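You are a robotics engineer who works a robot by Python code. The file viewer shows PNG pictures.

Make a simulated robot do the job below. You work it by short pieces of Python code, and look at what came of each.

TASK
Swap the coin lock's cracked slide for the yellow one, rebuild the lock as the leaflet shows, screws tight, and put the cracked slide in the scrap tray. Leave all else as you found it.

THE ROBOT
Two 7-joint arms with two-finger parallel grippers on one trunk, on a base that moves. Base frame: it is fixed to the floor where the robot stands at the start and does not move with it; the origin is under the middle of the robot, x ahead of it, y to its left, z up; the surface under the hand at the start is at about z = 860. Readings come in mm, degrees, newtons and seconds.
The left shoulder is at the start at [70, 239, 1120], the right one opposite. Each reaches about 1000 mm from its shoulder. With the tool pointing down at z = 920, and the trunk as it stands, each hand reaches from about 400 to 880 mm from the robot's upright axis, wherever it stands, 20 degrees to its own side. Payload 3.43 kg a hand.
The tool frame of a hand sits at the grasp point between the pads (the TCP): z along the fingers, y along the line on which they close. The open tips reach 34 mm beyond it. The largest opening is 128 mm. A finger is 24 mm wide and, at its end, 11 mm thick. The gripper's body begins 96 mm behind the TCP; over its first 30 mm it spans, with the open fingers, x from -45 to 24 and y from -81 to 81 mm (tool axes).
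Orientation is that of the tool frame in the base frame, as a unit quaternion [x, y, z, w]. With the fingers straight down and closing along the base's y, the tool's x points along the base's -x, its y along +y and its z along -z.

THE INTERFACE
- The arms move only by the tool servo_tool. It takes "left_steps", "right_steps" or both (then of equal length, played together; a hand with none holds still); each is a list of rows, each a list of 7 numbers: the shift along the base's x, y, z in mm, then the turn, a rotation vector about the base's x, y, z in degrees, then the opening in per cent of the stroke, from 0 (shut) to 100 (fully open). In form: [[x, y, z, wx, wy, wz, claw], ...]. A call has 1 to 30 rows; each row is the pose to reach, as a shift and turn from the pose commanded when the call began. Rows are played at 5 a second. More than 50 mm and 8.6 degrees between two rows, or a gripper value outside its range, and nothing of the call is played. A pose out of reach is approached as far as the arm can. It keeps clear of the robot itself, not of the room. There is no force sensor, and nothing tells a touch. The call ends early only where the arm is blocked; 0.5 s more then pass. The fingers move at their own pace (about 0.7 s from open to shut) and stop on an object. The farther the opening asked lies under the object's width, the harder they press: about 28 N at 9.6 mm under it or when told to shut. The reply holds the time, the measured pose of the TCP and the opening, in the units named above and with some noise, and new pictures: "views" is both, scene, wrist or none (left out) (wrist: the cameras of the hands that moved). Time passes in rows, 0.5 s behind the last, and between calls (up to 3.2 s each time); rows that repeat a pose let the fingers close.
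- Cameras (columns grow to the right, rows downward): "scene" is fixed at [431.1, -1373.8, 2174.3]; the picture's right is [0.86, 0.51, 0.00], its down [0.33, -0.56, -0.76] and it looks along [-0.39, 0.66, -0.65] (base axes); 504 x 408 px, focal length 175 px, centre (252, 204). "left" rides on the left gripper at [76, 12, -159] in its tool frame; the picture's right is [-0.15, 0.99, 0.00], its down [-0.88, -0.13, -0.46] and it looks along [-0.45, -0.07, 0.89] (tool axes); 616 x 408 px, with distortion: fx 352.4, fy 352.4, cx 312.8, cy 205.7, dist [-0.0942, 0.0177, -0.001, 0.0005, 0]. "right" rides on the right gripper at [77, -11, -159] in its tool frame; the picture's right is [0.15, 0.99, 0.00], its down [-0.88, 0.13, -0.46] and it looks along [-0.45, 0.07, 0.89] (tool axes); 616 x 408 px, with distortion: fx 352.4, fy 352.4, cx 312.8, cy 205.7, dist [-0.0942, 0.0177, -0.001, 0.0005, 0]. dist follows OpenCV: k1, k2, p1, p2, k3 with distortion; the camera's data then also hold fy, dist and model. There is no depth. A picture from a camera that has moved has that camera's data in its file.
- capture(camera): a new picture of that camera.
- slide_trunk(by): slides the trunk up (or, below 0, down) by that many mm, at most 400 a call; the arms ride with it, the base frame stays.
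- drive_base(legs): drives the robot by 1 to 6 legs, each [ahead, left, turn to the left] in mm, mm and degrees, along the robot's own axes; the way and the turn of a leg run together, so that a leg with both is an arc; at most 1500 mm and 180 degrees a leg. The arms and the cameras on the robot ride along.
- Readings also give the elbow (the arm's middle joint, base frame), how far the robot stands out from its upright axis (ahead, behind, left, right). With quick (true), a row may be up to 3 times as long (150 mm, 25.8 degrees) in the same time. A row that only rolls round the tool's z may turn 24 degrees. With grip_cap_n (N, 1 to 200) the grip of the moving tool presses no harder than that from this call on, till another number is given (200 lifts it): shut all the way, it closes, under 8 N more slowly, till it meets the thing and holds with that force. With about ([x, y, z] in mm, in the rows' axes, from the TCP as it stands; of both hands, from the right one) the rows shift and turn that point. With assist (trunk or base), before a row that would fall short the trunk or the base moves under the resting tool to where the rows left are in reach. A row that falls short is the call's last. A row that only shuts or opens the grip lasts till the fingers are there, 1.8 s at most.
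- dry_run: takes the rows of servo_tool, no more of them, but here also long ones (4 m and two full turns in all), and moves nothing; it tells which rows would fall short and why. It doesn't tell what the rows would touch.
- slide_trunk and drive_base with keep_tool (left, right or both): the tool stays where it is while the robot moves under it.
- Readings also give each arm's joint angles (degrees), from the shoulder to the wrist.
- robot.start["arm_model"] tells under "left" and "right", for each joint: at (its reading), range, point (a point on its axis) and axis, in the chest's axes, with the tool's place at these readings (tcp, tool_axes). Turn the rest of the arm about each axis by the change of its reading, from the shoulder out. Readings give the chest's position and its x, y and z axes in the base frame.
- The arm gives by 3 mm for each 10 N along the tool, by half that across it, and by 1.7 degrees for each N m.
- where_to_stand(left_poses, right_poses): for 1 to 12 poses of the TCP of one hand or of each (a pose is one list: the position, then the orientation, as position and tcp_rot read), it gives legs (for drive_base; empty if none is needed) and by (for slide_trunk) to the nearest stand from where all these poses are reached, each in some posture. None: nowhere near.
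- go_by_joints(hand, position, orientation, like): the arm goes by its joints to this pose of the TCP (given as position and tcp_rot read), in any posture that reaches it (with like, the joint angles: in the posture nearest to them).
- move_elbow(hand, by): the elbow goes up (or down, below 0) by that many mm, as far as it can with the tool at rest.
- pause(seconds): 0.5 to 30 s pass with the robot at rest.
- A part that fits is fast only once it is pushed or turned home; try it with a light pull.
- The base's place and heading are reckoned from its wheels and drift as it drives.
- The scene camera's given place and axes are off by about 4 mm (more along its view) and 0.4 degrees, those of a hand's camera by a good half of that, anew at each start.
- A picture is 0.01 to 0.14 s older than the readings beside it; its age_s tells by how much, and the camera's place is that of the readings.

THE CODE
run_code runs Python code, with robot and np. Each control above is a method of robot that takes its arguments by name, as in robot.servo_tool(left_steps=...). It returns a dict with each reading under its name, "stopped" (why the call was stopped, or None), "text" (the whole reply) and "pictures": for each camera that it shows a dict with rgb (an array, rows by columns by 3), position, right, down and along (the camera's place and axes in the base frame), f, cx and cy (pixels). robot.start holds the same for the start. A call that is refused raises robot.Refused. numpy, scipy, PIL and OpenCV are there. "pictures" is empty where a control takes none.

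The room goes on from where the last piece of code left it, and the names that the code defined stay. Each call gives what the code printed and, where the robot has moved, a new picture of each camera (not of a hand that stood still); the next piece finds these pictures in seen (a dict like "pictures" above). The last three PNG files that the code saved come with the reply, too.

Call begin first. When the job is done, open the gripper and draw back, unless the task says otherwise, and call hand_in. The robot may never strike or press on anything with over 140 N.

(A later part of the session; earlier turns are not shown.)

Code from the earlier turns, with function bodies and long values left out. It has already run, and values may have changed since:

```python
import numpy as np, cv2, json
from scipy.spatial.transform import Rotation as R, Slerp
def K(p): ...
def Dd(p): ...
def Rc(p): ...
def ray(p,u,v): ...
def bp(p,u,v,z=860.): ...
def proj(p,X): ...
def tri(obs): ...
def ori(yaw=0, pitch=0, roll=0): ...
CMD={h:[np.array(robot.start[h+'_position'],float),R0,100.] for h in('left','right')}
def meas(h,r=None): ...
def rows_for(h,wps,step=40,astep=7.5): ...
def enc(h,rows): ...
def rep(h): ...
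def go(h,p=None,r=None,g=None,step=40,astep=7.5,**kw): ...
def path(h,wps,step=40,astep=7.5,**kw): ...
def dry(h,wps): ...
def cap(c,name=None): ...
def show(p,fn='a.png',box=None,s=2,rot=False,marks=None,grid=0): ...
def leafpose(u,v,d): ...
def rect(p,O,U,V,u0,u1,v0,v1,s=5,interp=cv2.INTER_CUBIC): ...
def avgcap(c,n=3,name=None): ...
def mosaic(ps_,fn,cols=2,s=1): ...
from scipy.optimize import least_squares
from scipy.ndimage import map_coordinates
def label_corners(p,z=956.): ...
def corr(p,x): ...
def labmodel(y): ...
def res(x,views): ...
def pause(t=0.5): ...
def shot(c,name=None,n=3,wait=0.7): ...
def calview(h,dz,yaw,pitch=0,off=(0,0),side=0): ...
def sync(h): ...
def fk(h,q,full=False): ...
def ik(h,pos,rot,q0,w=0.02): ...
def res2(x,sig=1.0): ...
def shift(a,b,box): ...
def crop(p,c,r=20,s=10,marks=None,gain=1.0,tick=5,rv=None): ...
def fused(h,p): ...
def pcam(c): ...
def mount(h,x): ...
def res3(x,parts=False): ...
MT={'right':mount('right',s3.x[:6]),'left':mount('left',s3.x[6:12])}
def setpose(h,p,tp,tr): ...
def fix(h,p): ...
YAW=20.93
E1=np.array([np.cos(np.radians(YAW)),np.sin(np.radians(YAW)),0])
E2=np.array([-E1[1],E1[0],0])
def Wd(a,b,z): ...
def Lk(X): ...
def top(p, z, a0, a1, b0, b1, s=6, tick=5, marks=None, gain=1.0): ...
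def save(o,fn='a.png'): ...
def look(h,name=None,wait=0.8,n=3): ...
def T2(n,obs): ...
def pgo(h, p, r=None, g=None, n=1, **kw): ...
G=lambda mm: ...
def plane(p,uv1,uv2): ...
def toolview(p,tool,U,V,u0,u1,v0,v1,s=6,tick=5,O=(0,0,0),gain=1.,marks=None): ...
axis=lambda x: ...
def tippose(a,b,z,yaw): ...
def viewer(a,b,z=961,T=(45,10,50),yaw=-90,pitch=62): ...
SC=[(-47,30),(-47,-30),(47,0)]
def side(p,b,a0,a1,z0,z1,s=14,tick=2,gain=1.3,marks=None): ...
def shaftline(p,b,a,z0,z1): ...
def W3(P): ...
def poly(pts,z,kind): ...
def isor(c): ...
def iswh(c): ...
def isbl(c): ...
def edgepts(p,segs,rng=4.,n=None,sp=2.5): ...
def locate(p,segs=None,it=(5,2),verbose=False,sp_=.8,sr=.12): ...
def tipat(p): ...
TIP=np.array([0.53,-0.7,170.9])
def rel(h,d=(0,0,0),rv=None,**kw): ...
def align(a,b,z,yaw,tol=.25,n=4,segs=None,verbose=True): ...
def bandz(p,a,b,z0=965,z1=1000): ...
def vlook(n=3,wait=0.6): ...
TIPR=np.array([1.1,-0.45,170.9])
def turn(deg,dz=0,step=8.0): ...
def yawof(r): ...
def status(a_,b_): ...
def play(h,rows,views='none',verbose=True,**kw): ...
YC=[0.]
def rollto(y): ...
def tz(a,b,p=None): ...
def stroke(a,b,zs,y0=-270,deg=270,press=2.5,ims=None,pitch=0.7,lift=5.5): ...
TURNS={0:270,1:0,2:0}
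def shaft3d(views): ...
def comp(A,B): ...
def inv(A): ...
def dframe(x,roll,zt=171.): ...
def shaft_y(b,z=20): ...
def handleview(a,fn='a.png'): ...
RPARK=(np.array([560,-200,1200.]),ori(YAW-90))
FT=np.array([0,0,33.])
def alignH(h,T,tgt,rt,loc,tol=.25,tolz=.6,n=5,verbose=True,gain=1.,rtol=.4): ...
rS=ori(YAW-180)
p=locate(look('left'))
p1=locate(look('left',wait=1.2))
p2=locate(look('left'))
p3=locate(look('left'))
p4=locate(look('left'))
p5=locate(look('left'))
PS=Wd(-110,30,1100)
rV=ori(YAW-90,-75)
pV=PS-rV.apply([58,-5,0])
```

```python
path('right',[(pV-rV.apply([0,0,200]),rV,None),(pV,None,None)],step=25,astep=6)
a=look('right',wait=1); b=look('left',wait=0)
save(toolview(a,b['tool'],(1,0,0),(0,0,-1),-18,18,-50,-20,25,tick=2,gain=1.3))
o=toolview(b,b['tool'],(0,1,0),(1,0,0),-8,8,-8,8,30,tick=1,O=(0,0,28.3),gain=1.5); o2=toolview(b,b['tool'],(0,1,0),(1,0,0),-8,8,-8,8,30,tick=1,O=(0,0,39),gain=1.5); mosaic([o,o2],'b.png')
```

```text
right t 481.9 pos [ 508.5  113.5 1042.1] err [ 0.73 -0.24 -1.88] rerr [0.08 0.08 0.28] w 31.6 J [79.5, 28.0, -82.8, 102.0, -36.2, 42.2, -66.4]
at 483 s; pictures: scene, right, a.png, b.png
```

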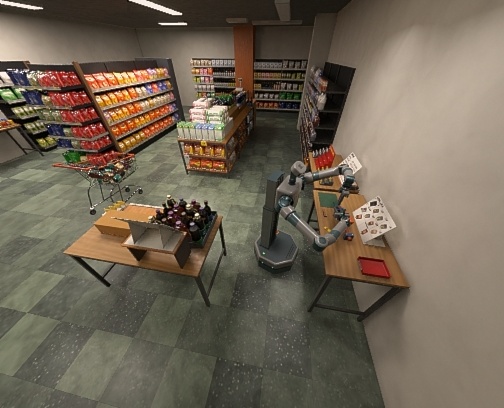

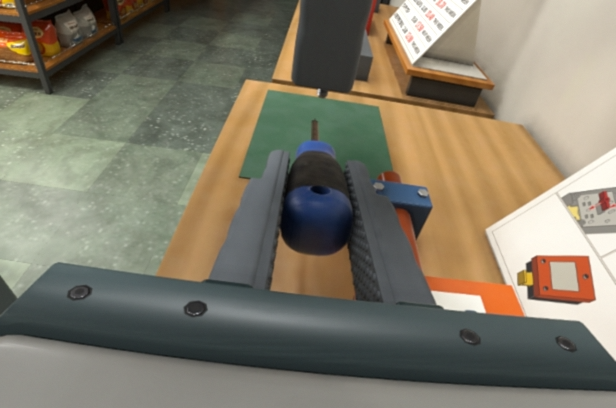

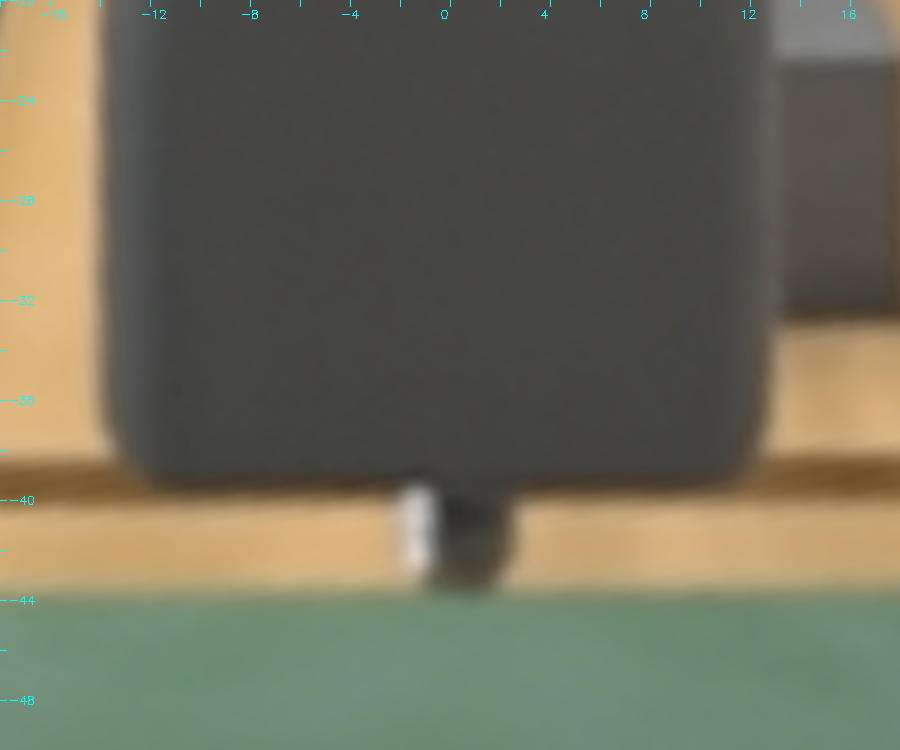

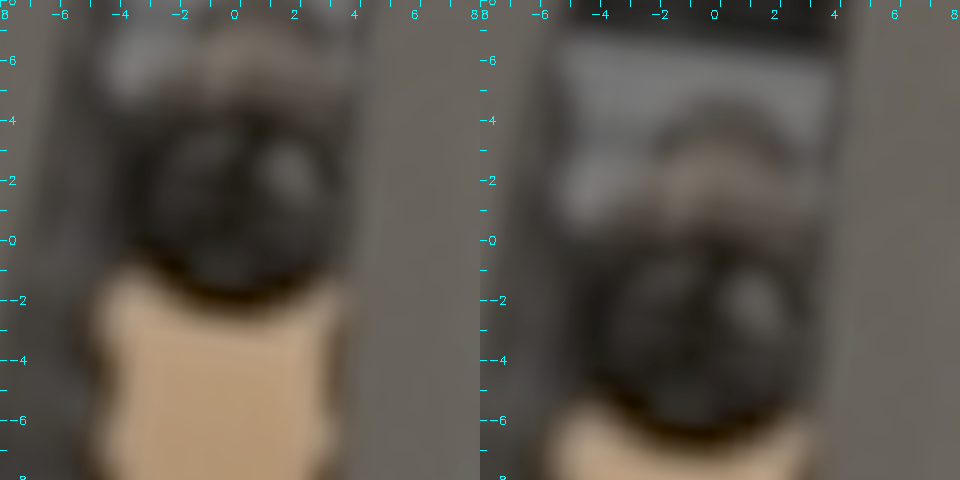

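```python
path('right',[(pV-rV.apply([0,0,200]),rV,None),(*RPARK,None)],step=30,astep=7,verbose=False)
HOLES=np.array([[-160,174.9,878.45],[-159.97,139.87,878.45],[-159.93,104.85,878.45]])
def blob(p,P,r=3.0,win=6.5,s=8):
    im=rect(p,Wd(P[0],P[1],P[2]),E1,E2,-win,win,-win,win,s).astype(np.float32).sum(2)
    im=cv2.GaussianBlur(im,(0,0),1.5); gy,gx=np.gradient(im); th=np.linspace(0,2*np.pi,48,endpoint=False); c,sn=np.cos(th),np.sin(th)
    def sc(x,y):
        X=(x+win+r*c)*s; Y=(win-y-r*sn)*s
        g=map_coordinates(gx,[Y,X],order=1)*c-map_coordinates(gy,[Y,X],order=1)*sn
        return np.sign(g)@np.sqrt(np.abs(g))/48,np.mean(g>0.3)
    best=max(((sc(x,y)[0],x,y) for x in np.arange(-3,3.1,.4) for y in np.arange(-3,3.1,.4)))
    best=max(((sc(x,y)[0],x,y) for x in best[1]+np.arange(-.4,.41,.07) for y in best[2]+np.arange(-.4,.41,.07)))
    return np.array([P[0]+best[1],P[1]+best[2],P[2]]),best[0],sc(best[1],best[2])[1]
def locpts(p,pts,uvs,sig=.25,sp_=.8,sr=.12):
    h=p['h']; tp,tr=p['tool']; mt,mr=MT[h]; X=W3(pts); U=np.array(uvs)
    def f(x):
        T=(R.from_rotvec(np.radians(x[3:]))*tr).inv().apply(X-tp-x[:3])
        return np.r_[(pcam(mr.inv().apply(T-mt))-U).ravel()/sig,x[:3]/sp_,x[3:]/sr]
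    x=least_squares(f,np.zeros(6)).x; q=setpose(h,p,tp+x[:3],R.from_rotvec(np.radians(x[3:]))*tr); q['n']=len(pts); return q
FREE=[0,1,2]
def locblk(p):
    pts=[];uvs=[]
    for k in FREE:
        T=p['tool'][1].inv().apply(Wd(*HOLES[k])-p['tool'][0])
        if abs(T[1])<20 and T[2]<60 and T[0]<10: continue
        P,s_,fr=blob(p,HOLES[k],2.9)
        if fr>.8: pts.append(HOLES[k]); uvs.append(proj(p,Wd(*P))[0])
    if not pts: print('no holes'); return dict(p,n=0)
    return locpts(p,pts,uvs)
SE=np.array([1.0,0,41.7])
path('left',[(Wd(-160,175,1020),rS,None),(Wd(-159,175,878.45+41.7+15),rS,None)],step=25,verbose=False)
p=alignH('left',SE,(*HOLES[0][:2],878.45+2),rS,locblk)
mosaic([top(p,878.45,-180,-140,90,195,9,marks=HOLES[:,:2])],'a.png',1)
```

```text
align 0 [ -1.48   0.09 -14.24] [-0.22 -0.53 -0.24] 2
 align 1 [-0.36  0.01  0.43] [0.04 0.17 0.21] 2
 align 2 [-0.4   0.02  0.33] [0.04 0.17 0.21] 2
 align 3 [-0.22 -0.77  0.31] [0.04 0.14 0.21] 2
 align 4 [-0.22 -0.76  0.33] [0.04 0.13 0.2 ] 2
 align 5 [ 0.31 -0.26 -0.43] [0.05 0.16 0.24] 2
at 498 s; pictures: scene, right, left, a.png
```

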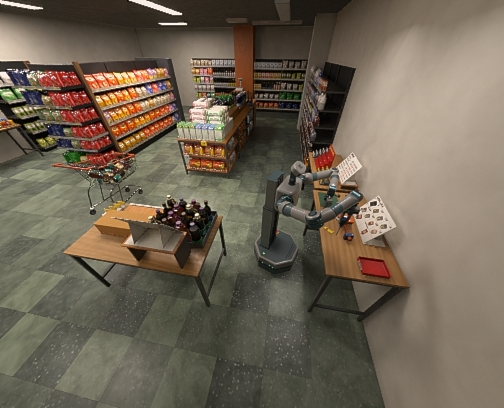

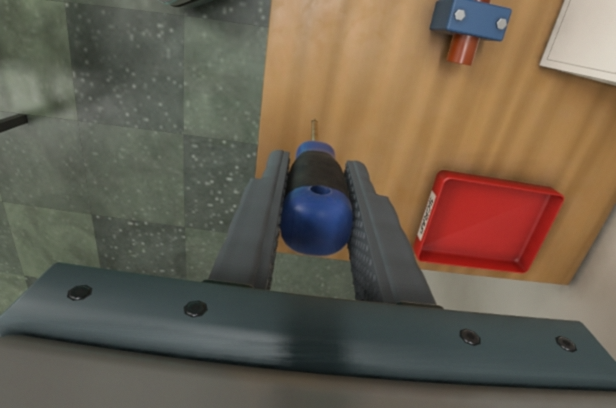

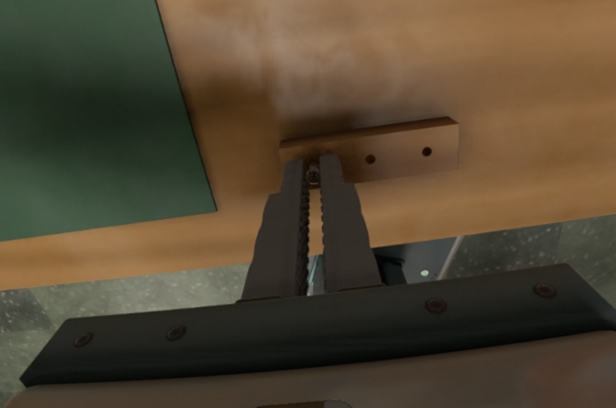

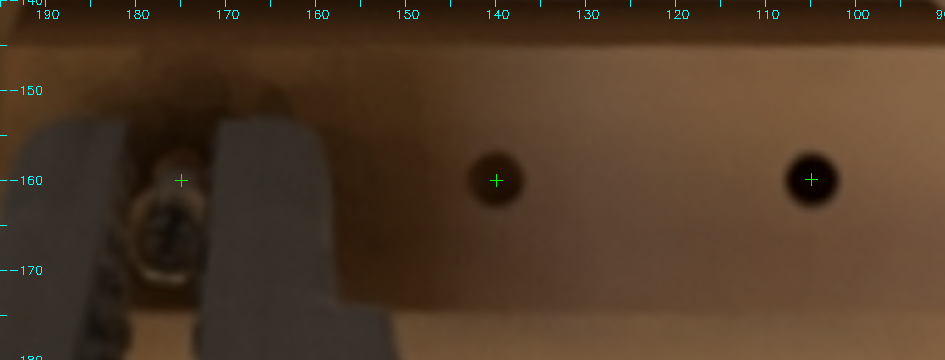

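```python
def at(p,T): return Lk(p['tool'][0]+p['tool'][1].apply(T))
ims=[crop(p,(313,168),18,9,gain=1.6)]
for i in range(3):
    rel('left',(0,0,-3),step=1.5); q=locblk(look('left')); print(at(q,SE)-HOLES[0],meas('left')[2]); ims.append(crop(q,(313,168),18,9,gain=1.6))
mosaic(ims,'a.png',4)
```

```text
[-0.22  0.02 -0.04] 8.0
[-0.13  0.46 -3.46] 8.0
[-0.28  0.52 -6.76] 8.0
at 502 s; pictures: scene, left, a.png
```

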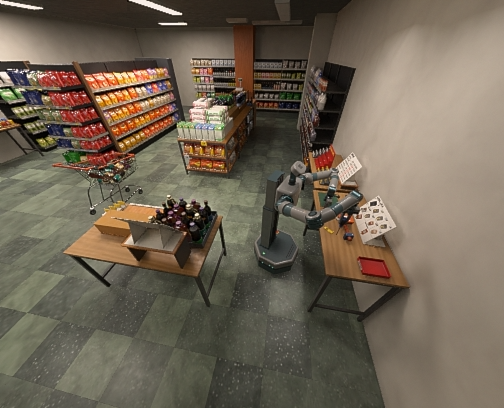

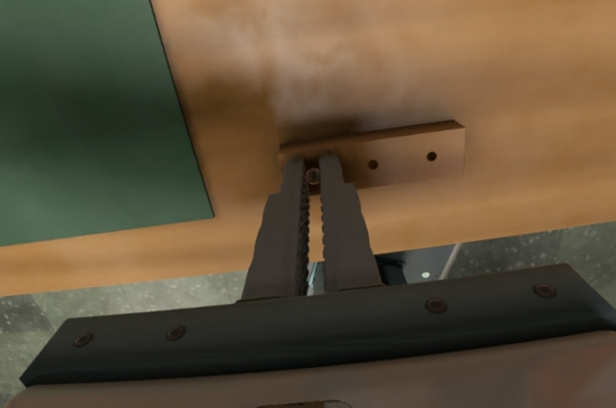

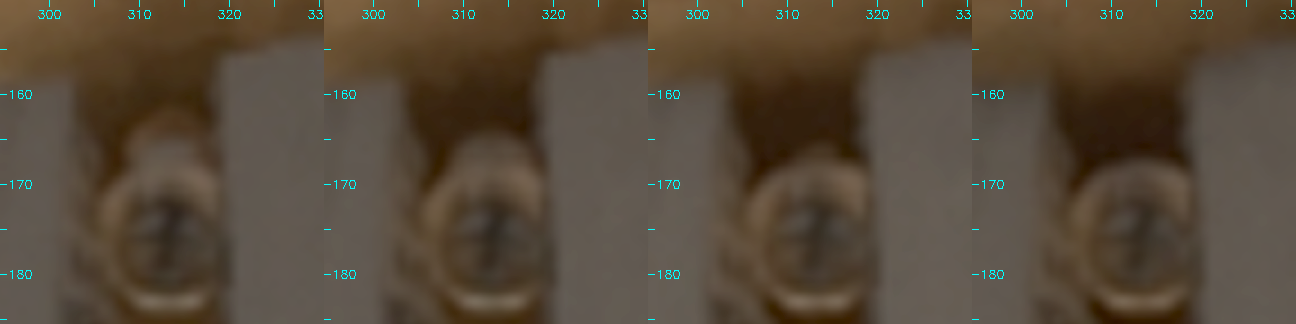

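```python
go('left',g=G(18),verbose=False); FREE=[1,2]; q=locblk(look('left'))
rel('left',(0,0,25),step=8); q2=locblk(look('left'))
go('left',Wd(-160,120,960),rS,G(100),verbose=False); q3=locblk(look('left'))
mosaic([crop(q,(313,168),18,12,gain=1.6)]+[top(x,882,-169,-151,166,184,24,tick=1,marks=HOLES[:,:2],gain=1.5) for x in(q2,q3)],'a.png',3)
```

```text
at 508 s; pictures: scene, left, a.png
```

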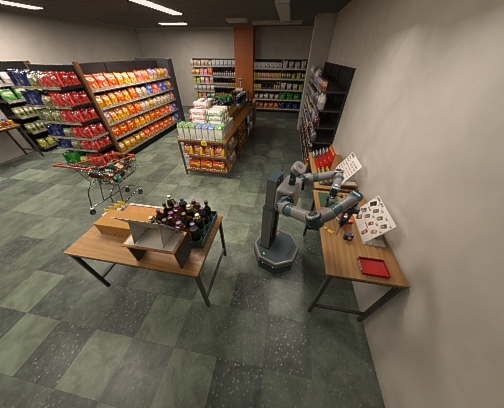

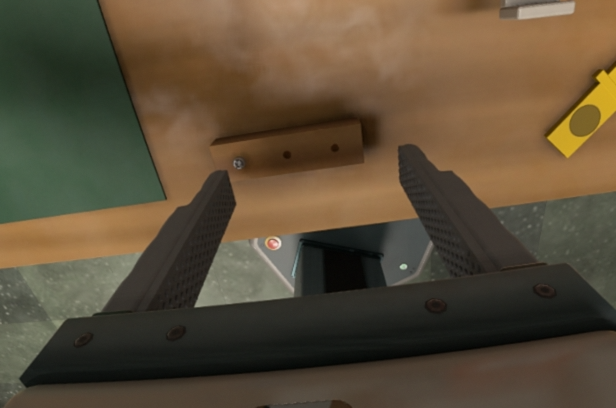

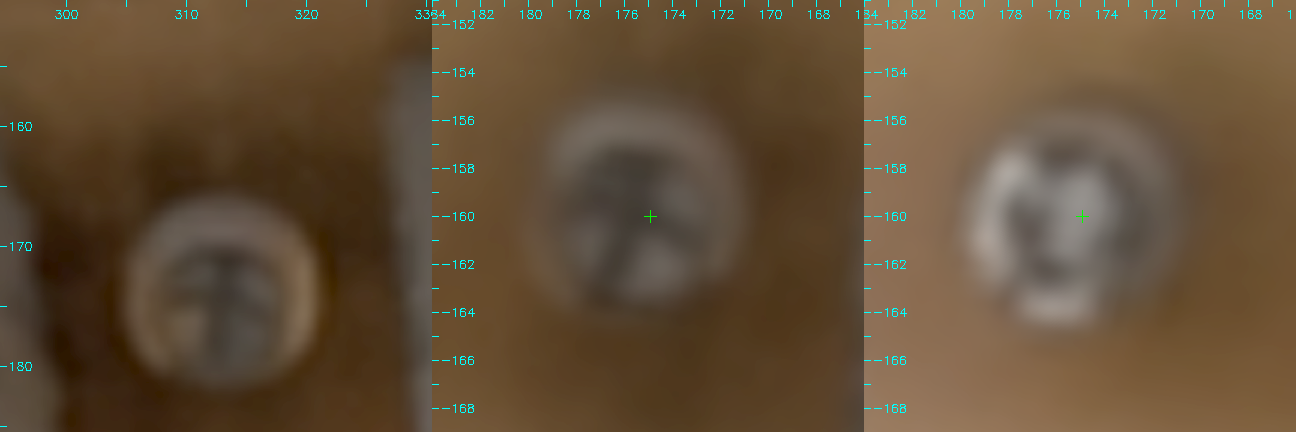

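```python
def setviewer(a,b):
    pv,rv=viewer(a,b); 
    path('left',[(Wd(-110,170,1080),ori(YAW-90,30),100),(pv+rv.apply([0,0,-60]),rv,None),(pv,rv,None)],step=30,verbose=False)
def caltip(a_,b_,zt=985):
    global TIP,TIPR
    vs=[];dzs=[];aa=[]
    for y in(0,-90,-180,-270):
        rollto(y); v=vlook(wait=1); a=locate(look('right',wait=0)); t=tipat(a); vs.append((a['tool'],v,t[0],t[1],t[2]+5,t[2]+70)); dzs.append(t[2]-(bandz(v,t[0],t[1],t[2]+5,t[2]+30)-15.2)); print(y,t,dzs[-1],a['n'])
        aa.append(np.median(shaftline(v,t[1],t[0],t[2]+4,t[2]+14)[:,1]))
    x,e=shaft3d(vs); print('tip',x[:2],'slope',np.degrees(x[2:]),e,'dz',np.mean(dzs),'runout',(aa[2]-aa[0])/2,(aa[1]-aa[3])/2)
    return x,np.mean(dzs),np.array([(aa[2]-aa[0])/2,(aa[1]-aa[3])/2])
go('left',Wd(-160,150,1060),ori(YAW-150),verbose=False)
pt,rt=tippose(-47,-30,985,-90)
path('right',[(pt+[0,0,45],rt,None),(pt,rt,None)],step=30,verbose=False); YC[0]=-90
setviewer(-47,-30)
ct=caltip(-47,-30)
```

```text
0 [-47.5  -33.47 984.9 ] 2.0 35
-90 [-46.92 -31.63 983.98] 1.1000000000000227 65
-180 [-45.08 -31.67 984.33] 1.3000000000000682 71
-270 [-44.63 -34.19 984.22] 1.6000000000000227 43
tip [-0.84 -0.03] slope [-0.03  0.02] 0.2035767951068707 dz 1.5000000000000284 runout -0.13253963150539505 -0.4577136049266528
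at 528 s; pictures: scene, right, left
```

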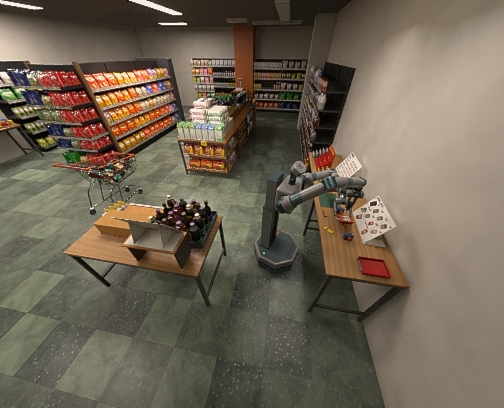

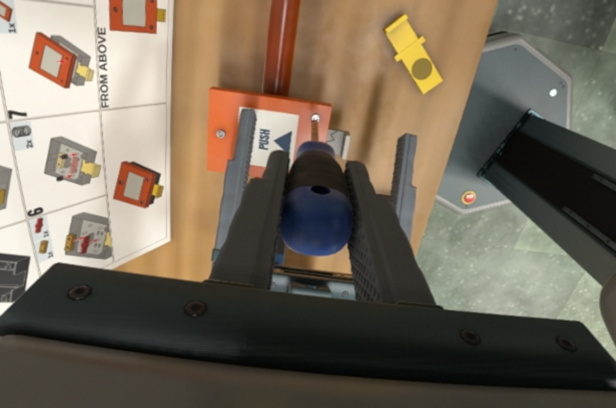

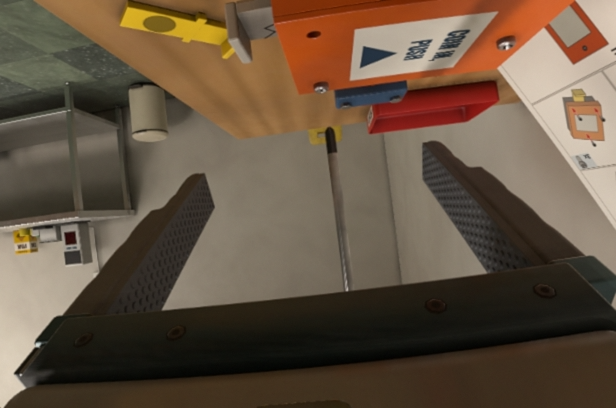

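```python
TIP=np.array([-0.84,-0.03,171.3]); TIPR=np.array([-0.4,-0.3,171.3])
def lagnow():
    r=look('right',wait=0,n=1); return (yawof(CMD['right'][1])-yawof(r['tool'][1])+180)%360-180
def engage(a,b,zs,y0,press,ims=None):
    rollto(y0)
    p=align(a,b,zs+1.1+5,y0,tol=.35,n=3,verbose=False); e=np.array([a,b])-tipat(p)[:2]
    rel('right',(0,0,zs+1.1-tipat(p)[2]-1.0),step=3)
    z0,v=tz(a,b)
    if z0>zs+0.7:
        print('not seated',z0,zs,e)
        if ims is not None: ims.append(side(v,b,a-7,a+7,953,986,14))
        return None
    rel('right',(0,0,-(press-1)))
    return tz(a,b)[0]
def unscrew(k,zs,nstrokes,ims):
    a,b=SC[k]
    for s in range(nstrokes):
        press=4 if TURNS[k]==0 else 2
        z0=engage(a,b,zs,-270,press,ims)
        if z0 is None: return zs,'unseated'
        log=[]; z=z0; st=None
        for d in ([20,70,180] if TURNS[k]==0 else [270] if TURNS[k]<1080 else [90,90,90]):
            turn(d,d/360*.8); YC[0]+=d; TURNS[k]+=d; z1,v=tz(a,b); lg=lagnow(); log.append((TURNS[k],round(z1,2),round(lg,1),meas('right')[2])); z=z1
            if abs(lg)>0.75 or meas('right')[2]>32.3: st='torque'; break
        rel('right',(0,0,press+5.5),step=4); z2,v=tz(a,b); ims.append(side(v,b,a-7,a+7,953,986,14))
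        print('seat %.2f'%z0,[(t,float(x),float(y),w) for t,x,y,w in log],'lifted %.1f'%z2)
        if st: return z,st
        zs=z
    return zs,None
ims=[]; zs,st=unscrew(1,958.5,5,ims); print(zs,st); mosaic(ims,'a.png',6)
```

```text
seat 958.40 [(20, 958.4, 0.1, 31.6), (90, 958.6, 0.1, 31.6), (270, 958.9, -0.0, 31.6)] lifted 963.6
seat 958.90 [(540, 959.5, -0.1, 31.6)] lifted 963.7
seat 959.60 [(810, 960.2, -0.1, 31.6)] lifted 965.6
seat 960.20 [(1080, 960.8, -0.1, 31.6)] lifted 966.4
seat 960.80 [(1170, 961.1, -0.1, 31.6), (1260, 961.3, -0.2, 31.6), (1350, 961.4, -0.0, 31.6)] lifted 967.2
961.4 None
at 627 s; pictures: scene, right, a.png
```

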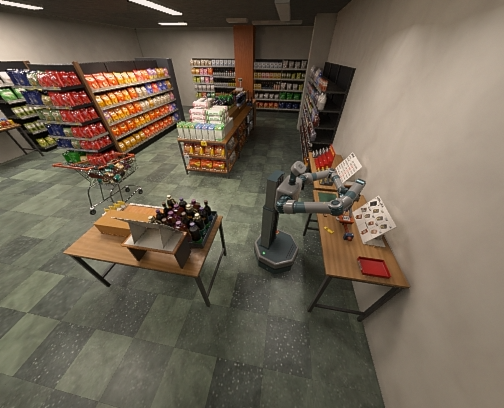

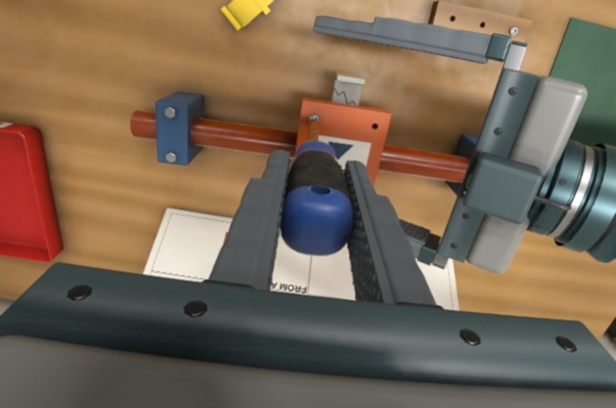

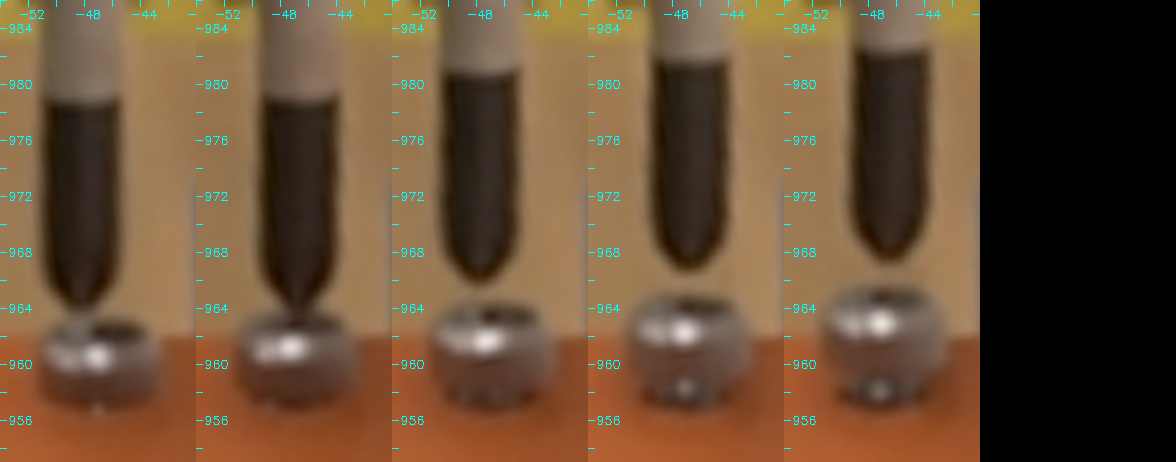

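```python
def laststroke(k,zs,steps=(45,45,45,45,45,45)):
    a,b=SC[k]; ims=[]
    z0=engage(a,b,zs,-270,1.5,ims); print('seat',z0)
    if z0 is None: mosaic(ims,'a.png',1); return
    for d in steps:
        turn(d,d/360*.8); YC[0]+=d; TURNS[k]+=d; z1,v=tz(a,b); lg=lagnow(); print(TURNS[k],round(z1,2),round(lg,2),meas('right')[2]); ims.append(side(v,b,a-7,a+7,953,986,14))
        if abs(lg)>0.75 or meas('right')[2]>32.3: print('torque'); turn(-1); YC[0]-=1; break
    rel('right',(0,0,9),step=3); z2,v=tz(a,b); ims.append(side(v,b,a-7,a+7,953,986,14))
    mosaic(ims,'a.png',len(ims))
laststroke(1,zs,(45,45,30,30,30,30))
```

```text
seat 961.4
1395 961.6 0.07 31.6
1440 961.7 -0.11 31.6
1470 961.8 0.11 31.6
1500 961.9 -0.08 31.6
1530 961.8 -0.11 31.6
1560 961.8 0.0 31.6
at 652 s; pictures: scene, right, a.png
```

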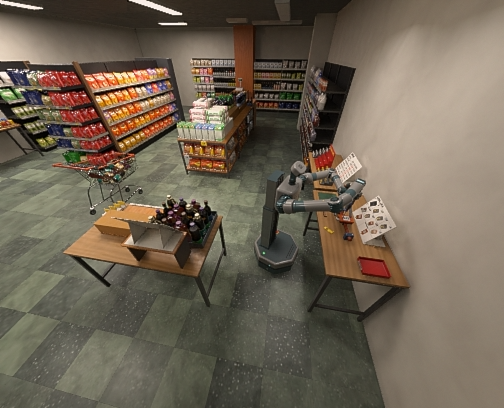

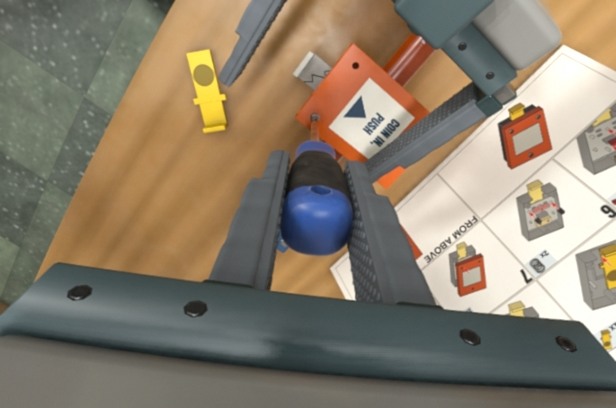

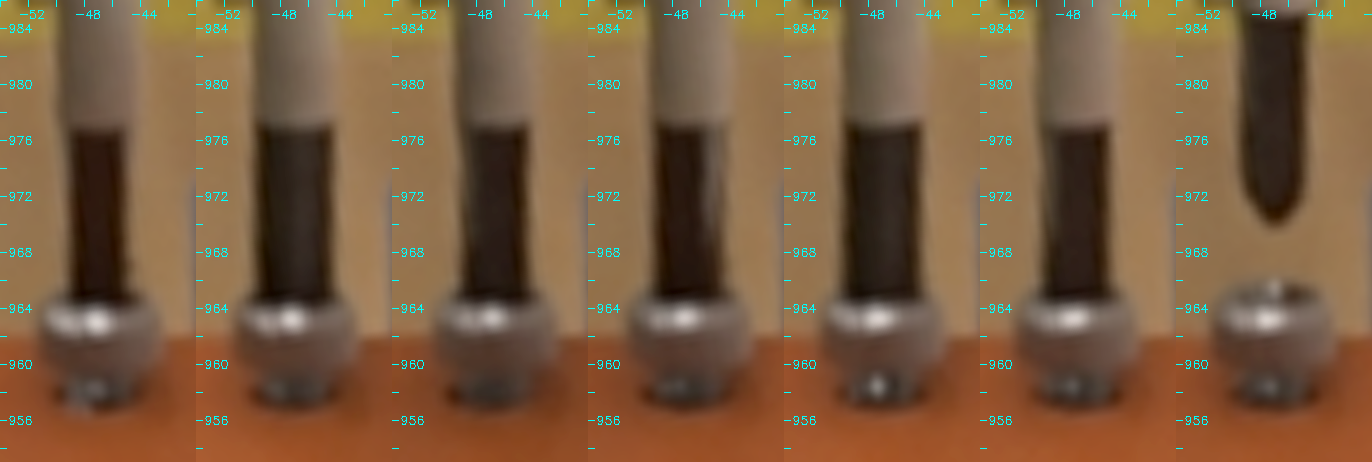

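```python
def parkright():
    rel('right',(0,0,45),step=15); rollto(-90); go('right',*RPARK,step=35,verbose=False)
def leaveviewer():
    go('left',CMD['left'][0]+CMD['left'][1].apply([0,0,-60])+[0,0,20],step=25,verbose=False)
def screwview(p):
    return np.hstack([toolview(p,p['tool'],(0,1,0),(1,0,0),-7,7,-7,7,22,tick=1,O=(0,0,z),gain=1.6,marks=[(0,0)]) for z in(28.3,41.7)])
def pickscrew(a,b,ztip,loc,zclear):
    p=alignH('left',FT,(a,b,ztip+8),rS,loc,tol=.4,n=3,verbose=False); print(p['err'])
    rel('left',(p['err'][0]*.5,0,-8+p['err'][2]),step=4)
    p=loc(look('left')); print('tips',at(p,FT))
    go('left',g=0,grip_cap_n=10,verbose=False); p1=loc(look('left',wait=1.2)); print(meas('left')[2],at(p1,FT))
    rel('left',(0,0,3),step=1); p2=loc(look('left')); print(meas('left')[2],at(p2,FT))
    return p,p1,p2
leaveviewer(); parkright()
path('left',[(Wd(-60,60,1060),ori(YAW-135,20),G(18)),(Wd(-47,-30,1030),rS,None),(Wd(-47,-30,1002),rS,None)],step=30,verbose=False)
ps3=pickscrew(-47,-30,959.8,locate,0)
mosaic([crop(q,(313,165),24,9,gain=1.5) for q in ps3],'a.png',3)
```

```text
[-1.26  0.25  0.21]
tips [-46.94 -30.24 959.62]
8.1 [-46.77 -30.03 959.65]
8.1 [-46.38 -29.66 961.82]
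at 676 s; pictures: scene, right, left, a.png
```

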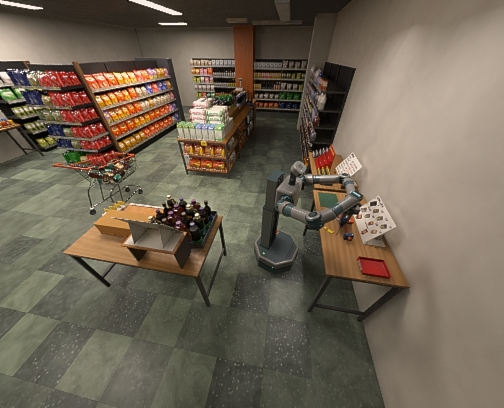

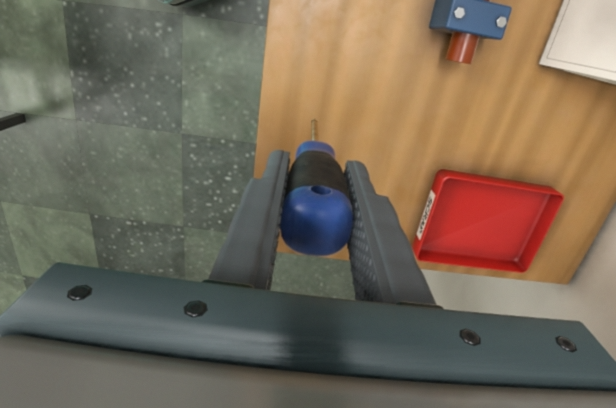

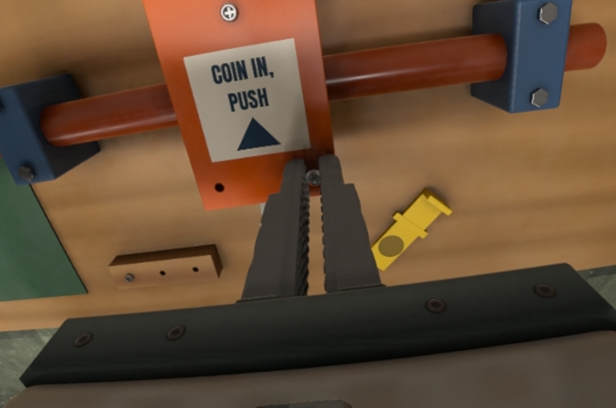

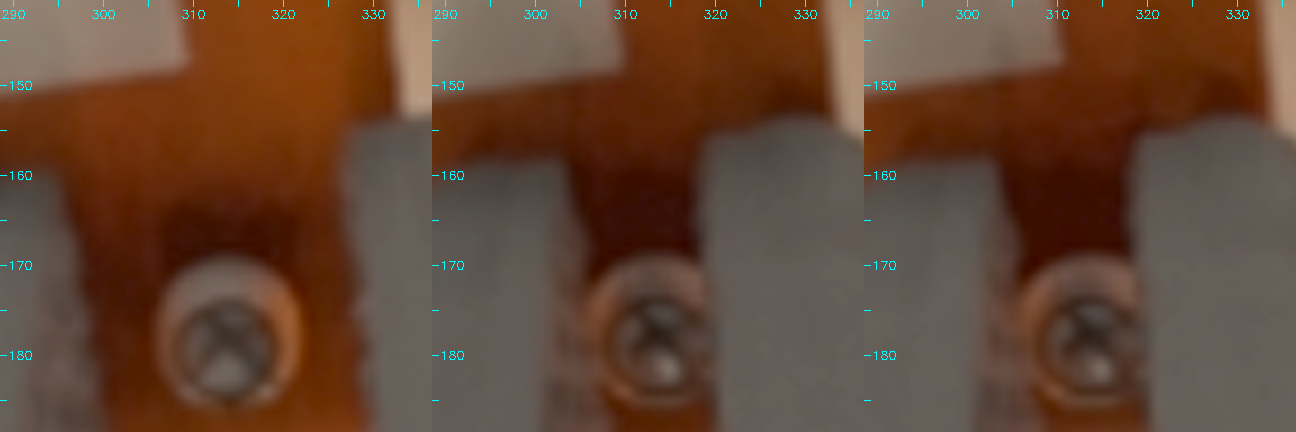

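```python
rel('left',(0,0,8),step=1.5); rel('left',(0,0,25),step=5)
path('left',[(Wd(-160,105,1025),rS,None),(Wd(-160,105,878.45+41.7+25),rS,None)],step=25,verbose=False)
pa=locblk(look('left')); save(np.vstack([screwview(p5),screwview(pa)]),'a.png'); print(pa['n'])
save(top(pa,878.45,-180,-140,80,200,10,marks=HOLES[:,:2],gain=1.4),'b.png')
```

```text
2
at 682 s; pictures: scene, left, a.png, b.png
```

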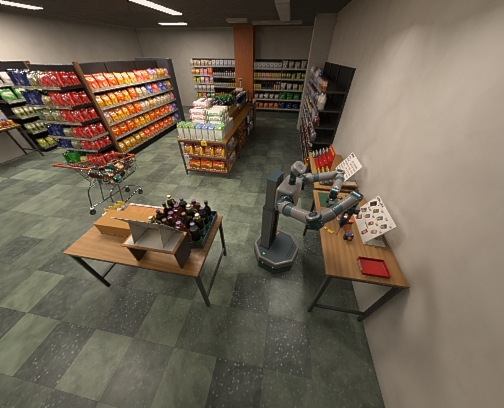

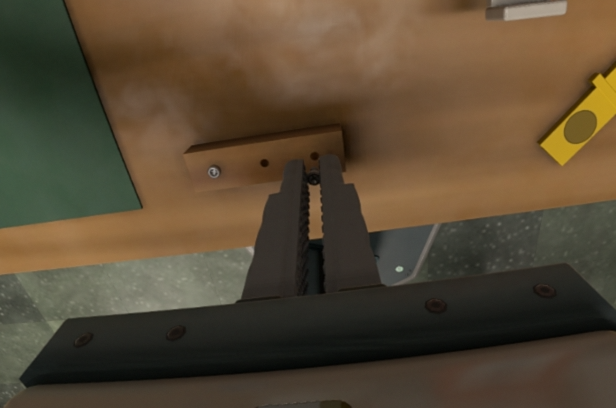

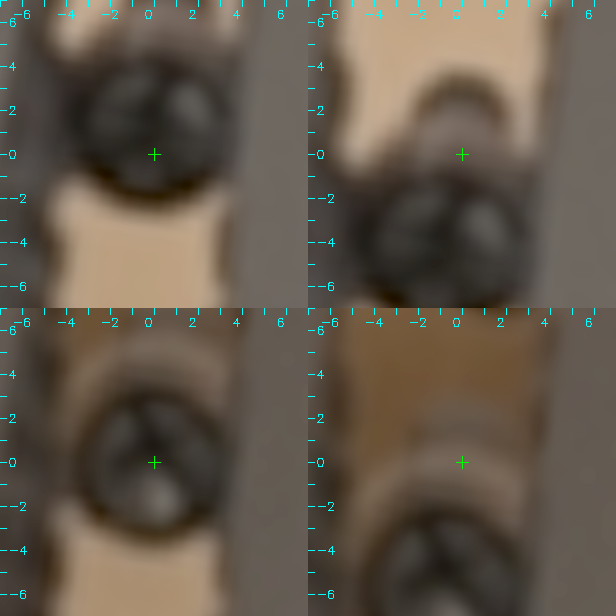

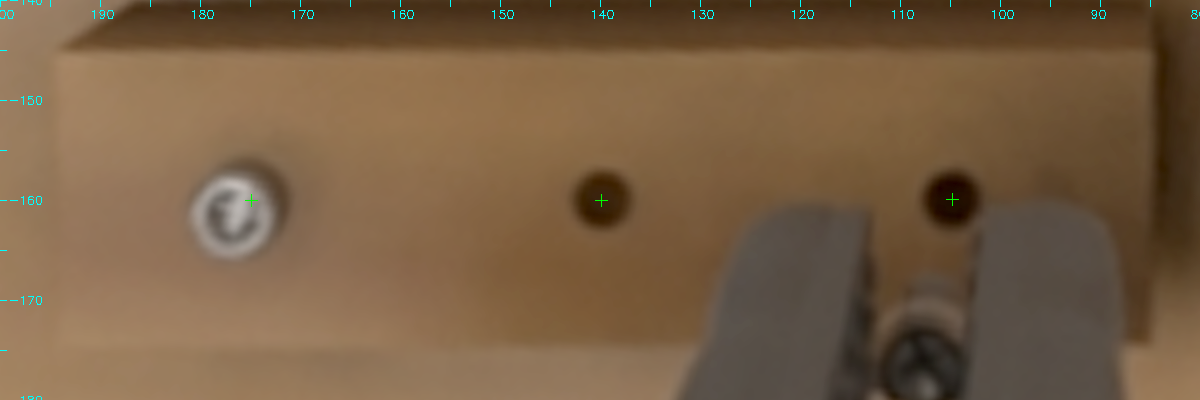

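```python
SE=np.array([0.05,0,41.7])
def insert(tgt,loc,steps=(3,3,2.8),tol=.3):
    p=alignH('left',SE,(tgt[0],tgt[1],tgt[2]+2),rS,loc,tol=tol,n=6,verbose=False); print('err',p['err'],p['n'])
    ims=[crop(p,(313,168),18,9,gain=1.6)]
    if np.linalg.norm(p['err'][:2])>.6: mosaic(ims,'a.png',1); return False
    for d in steps:
        rel('left',(0,0,-d),step=1.5); q=loc(look('left')); print(at(q,SE)-tgt,meas('left')[2]); ims.append(crop(q,(313,168),18,9,gain=1.6))
    mosaic(ims,'a.png',len(ims)); return True
insert(HOLES[2],locblk)
```

```text
err [ 0.87 -0.53  0.96] 1
at 691 s; pictures: scene, left, a.png
```

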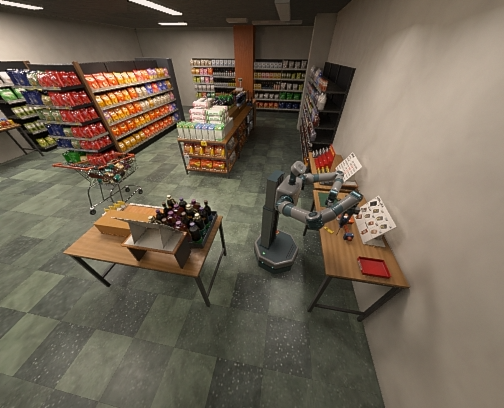

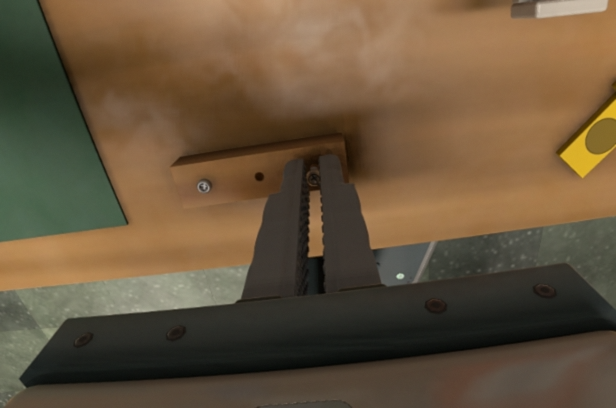

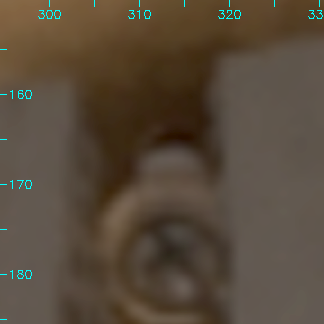

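```python
def patch(p,P,half,s=4):
    im=rect(p,Wd(*P),E1,E2,-half,half,-half,half,s).astype(np.float32)
    L=np.log(im+12); L=cv2.GaussianBlur(L,(0,0),1.2)-cv2.GaussianBlur(L,(0,0),2.0*s); return L
def mkref(p,pts):
    return [(np.array(P[:3],float),P[3],patch(p,P[:3],P[3]+4)[16:-16,16:-16]) for P in pts]
def loctpl(p,ref,thr=.6,verbose=False,extra=None):
    q=p
    for it in range(2):
        pts=[];uvs=[];dbg=[]
        for P,half,T in ref:
            uv=proj(q,Wd(*P))[0]
            if not(12<uv[0]<604 and 12<uv[1]<300): continue
            I=patch(q,P,half+4); m=cv2.matchTemplate(I,T,cv2.TM_CCOEFF_NORMED); y,x=np.unravel_index(m.argmax(),m.shape); sc=m[y,x]
            if sc<thr or not(0<x<m.shape[1]-1 and 0<y<m.shape[0]-1): dbg.append((round(float(sc),2),None)); continue
            dx=.5*(m[y,x-1]-m[y,x+1])/(m[y,x-1]-2*sc+m[y,x+1]); dy=.5*(m[y-1,x]-m[y+1,x])/(m[y-1,x]-2*sc+m[y+1,x])
            d=np.array([(x+dx-16)/4,-(y+dy-16)/4,0]); pts.append(P); uvs.append(proj(q,Wd(*(P+d)))[0]); dbg.append((round(float(sc),2),d[:2].round(2).tolist()))
        if not pts: print('no templates'); return dict(p,n=0)
        h=p['h']; tp,tr=p['tool']; mt,mr=MT[h]; X=W3(pts); U=np.array(uvs)
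        def f(x):
            T=(R.from_rotvec(np.radians(x[3:]))*tr).inv().apply(X-tp-x[:3]); e=(pcam(mr.inv().apply(T-mt))-U).ravel()
            return np.r_[np.sign(e)*np.sqrt(np.log1p((e/.4)**2))*.4/.2,x[:3]/.8,x[3:]/.12]
        x=least_squares(f,np.zeros(6)).x if it else least_squares(lambda x:np.r_[(pcam(mr.inv().apply((R.from_rotvec(np.radians(x[3:]))*tr).inv().apply(X-tp-x[:3])-mt))-U).ravel()/.3,x[:3]/.8,x[3:]/.12],np.zeros(6)).x
        if it: x=least_squares(f,x0_).x
        x0_=x; q=setpose(h,p,tp+x[:3],R.from_rotvec(np.radians(x[3:]))*tr)
    q['n']=len(pts)
    if verbose: print(x,dbg)
    return q
mc=Lk(bp(pa,142,209,862)); yc=Lk(bp(pa,580,126,865)); print(mc,yc)
REFB=mkref(pa,[(*HOLES[1],6),(*HOLES[2],4),(-160.1,175.6,882.3,7),(-145,194.5,878.45,6),(-145,85,878.45,5),(*mc,8),(*yc,14)])
lb=lambda p:loctpl(p,REFB)
for i in range(2):
    q=loctpl(look('left'),REFB,verbose=True); print(at(q,SE)-HOLES[2])
insert(HOLES[2],lb)
```

```text
[-189.72  249.42  862.  ] [-168.15  -89.33  865.  ]
[ 1.04 -0.52 -0.16  0.01 -0.02  0.01] [(0.99, [-0.06, 0.14]), (0.57, None), (0.93, [0.04, 0.08]), (0.99, [-0.03, -0.06]), (0.96, [0.02, -0.0]), (0.99, [0.02, 0.04]), (0.45, None)]
[-0.71  0.45  1.25]
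[ 1.05 -0.52 -0.13  0.   -0.02  0.01] [(0.99, [-0.06, 0.13]), (0.57, None), (0.93, [0.02, 0.08]), (0.99, [-0.03, -0.07]), (0.96, [0.04, 0.01]), (0.99, [0.04, 0.07]), (0.45, None)]
[-0.71  0.45  1.28]
err [0.04 0.23 0.17] 5
[-0.31  0.47 -1.35] 8.1
[-0.22 -0.33 -3.79] 8.1
[-0.67  0.06 -6.37] 8.1
at 703 s; pictures: scene, left, a.png
```

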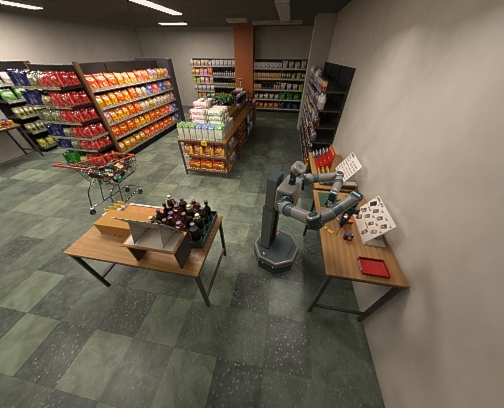

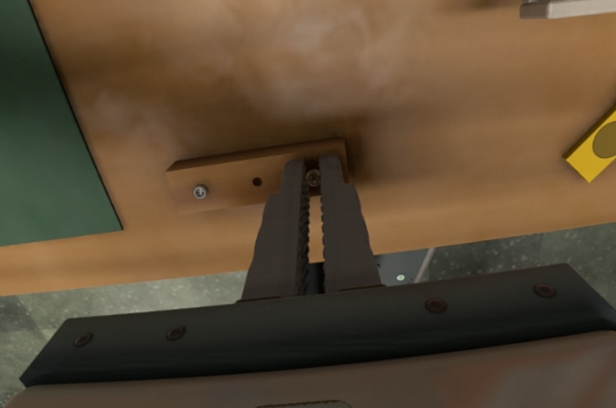

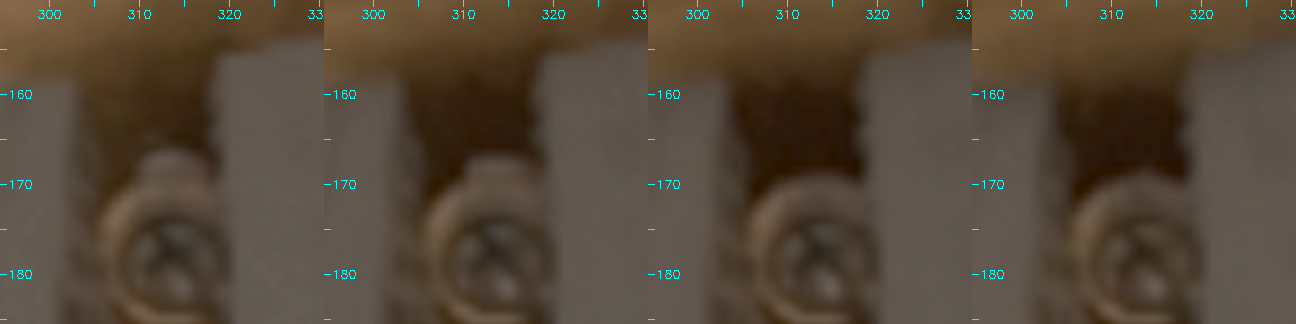

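```python
go('left',g=G(18),verbose=False); pause(.5); rel('left',(0,0,25),step=8)
go('left',Wd(-160,140,960),rS,100,verbose=False); pblk=lb(look('left')); save(top(pblk,882.3,-180,-140,80,200,8,marks=HOLES[:,:2],gain=1.4),'b.png')
go('left',Wd(-160,170,1060),ori(YAW-150),verbose=False)
pt,rt=tippose(47,0,975,-90)
path('right',[(pt+[0,0,45],rt,None),(pt,rt,None)],step=30); YC[0]=-90
setviewer(47,0)
rollto(-270); p=align(47,0,965,-270); v=vlook(); print(v['n'],tz(47,0,v)[0]); save(side(v,0,32,62,952,982,18))
```

```text
right t 713.1 pos [ 656.8  153.  1146.9] err [ 1.97 -1.83  0.6 ] rerr [0.06 0.09 0.1 ] w 31.6 J [114.1, -13.5, -96.3, 42.1, -65.5, 99.2, -54.7]
 align 0 [-0.3   1.88 -9.64] [ 0.45  0.02 -0.31] 78
 align 1 [-0.19  0.12 -0.37] [-0.22  0.14  0.19] 77
94 963.8
at 724 s; pictures: scene, right, left, b.png, a.png
```

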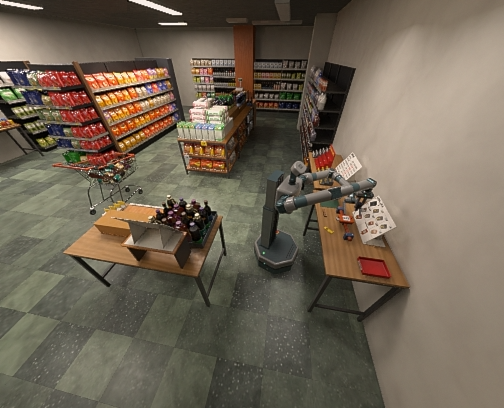

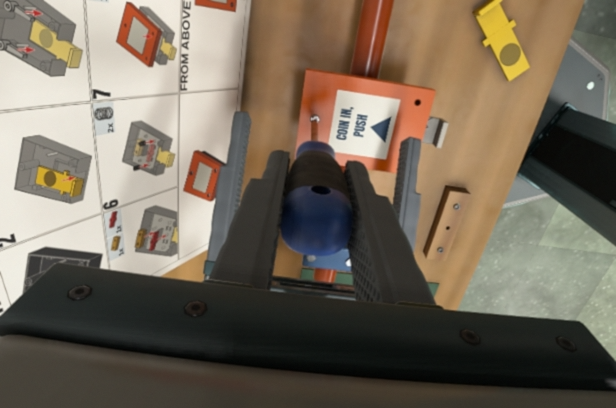

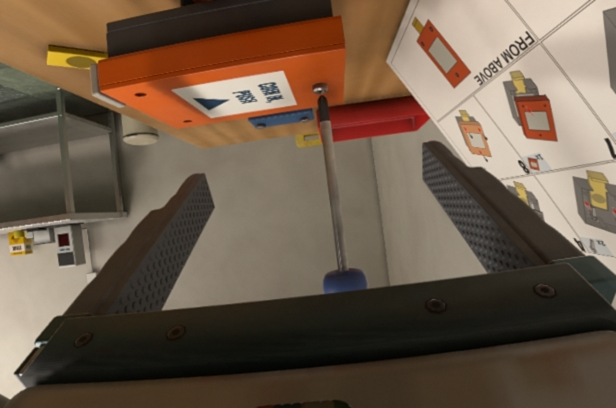

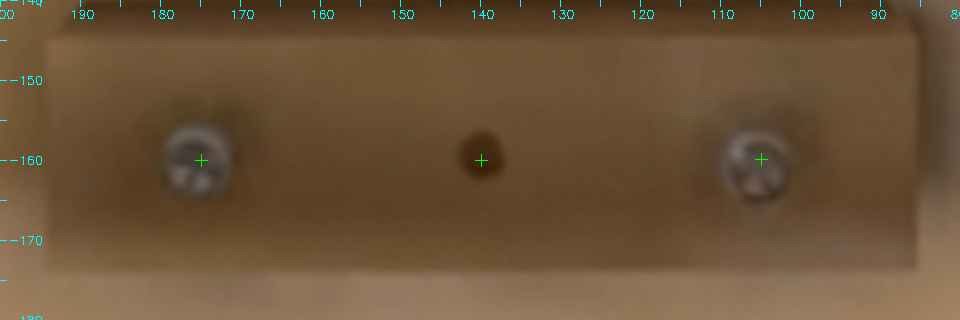

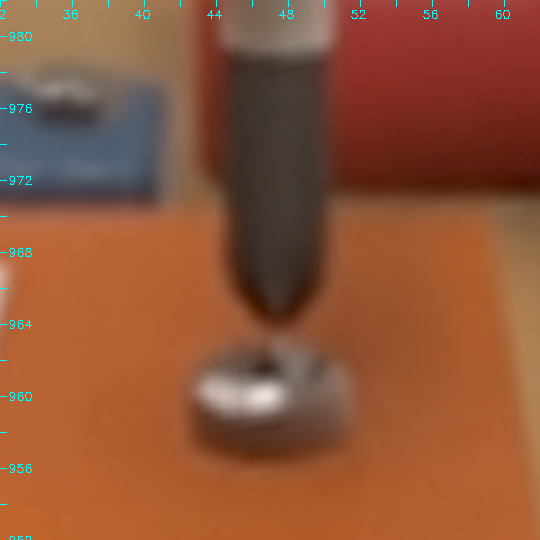

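```python
v0=v
ims=[]; zs,st=unscrew(2,958.5,5,ims); print(zs,st); mosaic(ims,'a.png',5)
v=vlook(); mosaic([side(v0,43,-70,70,925,975,9,5),side(dict(v0,rgb=v['rgb']),43,-70,70,925,975,9,5)],'b.png',1)
```

```text
seat 958.40 [(20, 958.4, -0.1, 31.6), (90, 958.6, 0.2, 31.6), (270, 959.0, -0.0, 31.6)] lifted 962.9
seat 959.00 [(540, 959.6, 0.0, 31.6)] lifted 963.7
seat 959.60 [(810, 960.3, 0.0, 31.6)] lifted 963.1
seat 960.20 [(1080, 960.8, 0.1, 31.6)] lifted 965.6
seat 960.90 [(1170, 961.1, 0.1, 31.6), (1260, 961.3, -0.0, 31.6), (1350, 961.4, -0.2, 31.6)] lifted 966.5
961.4 None
at 831 s; pictures: scene, right, a.png, b.png
```

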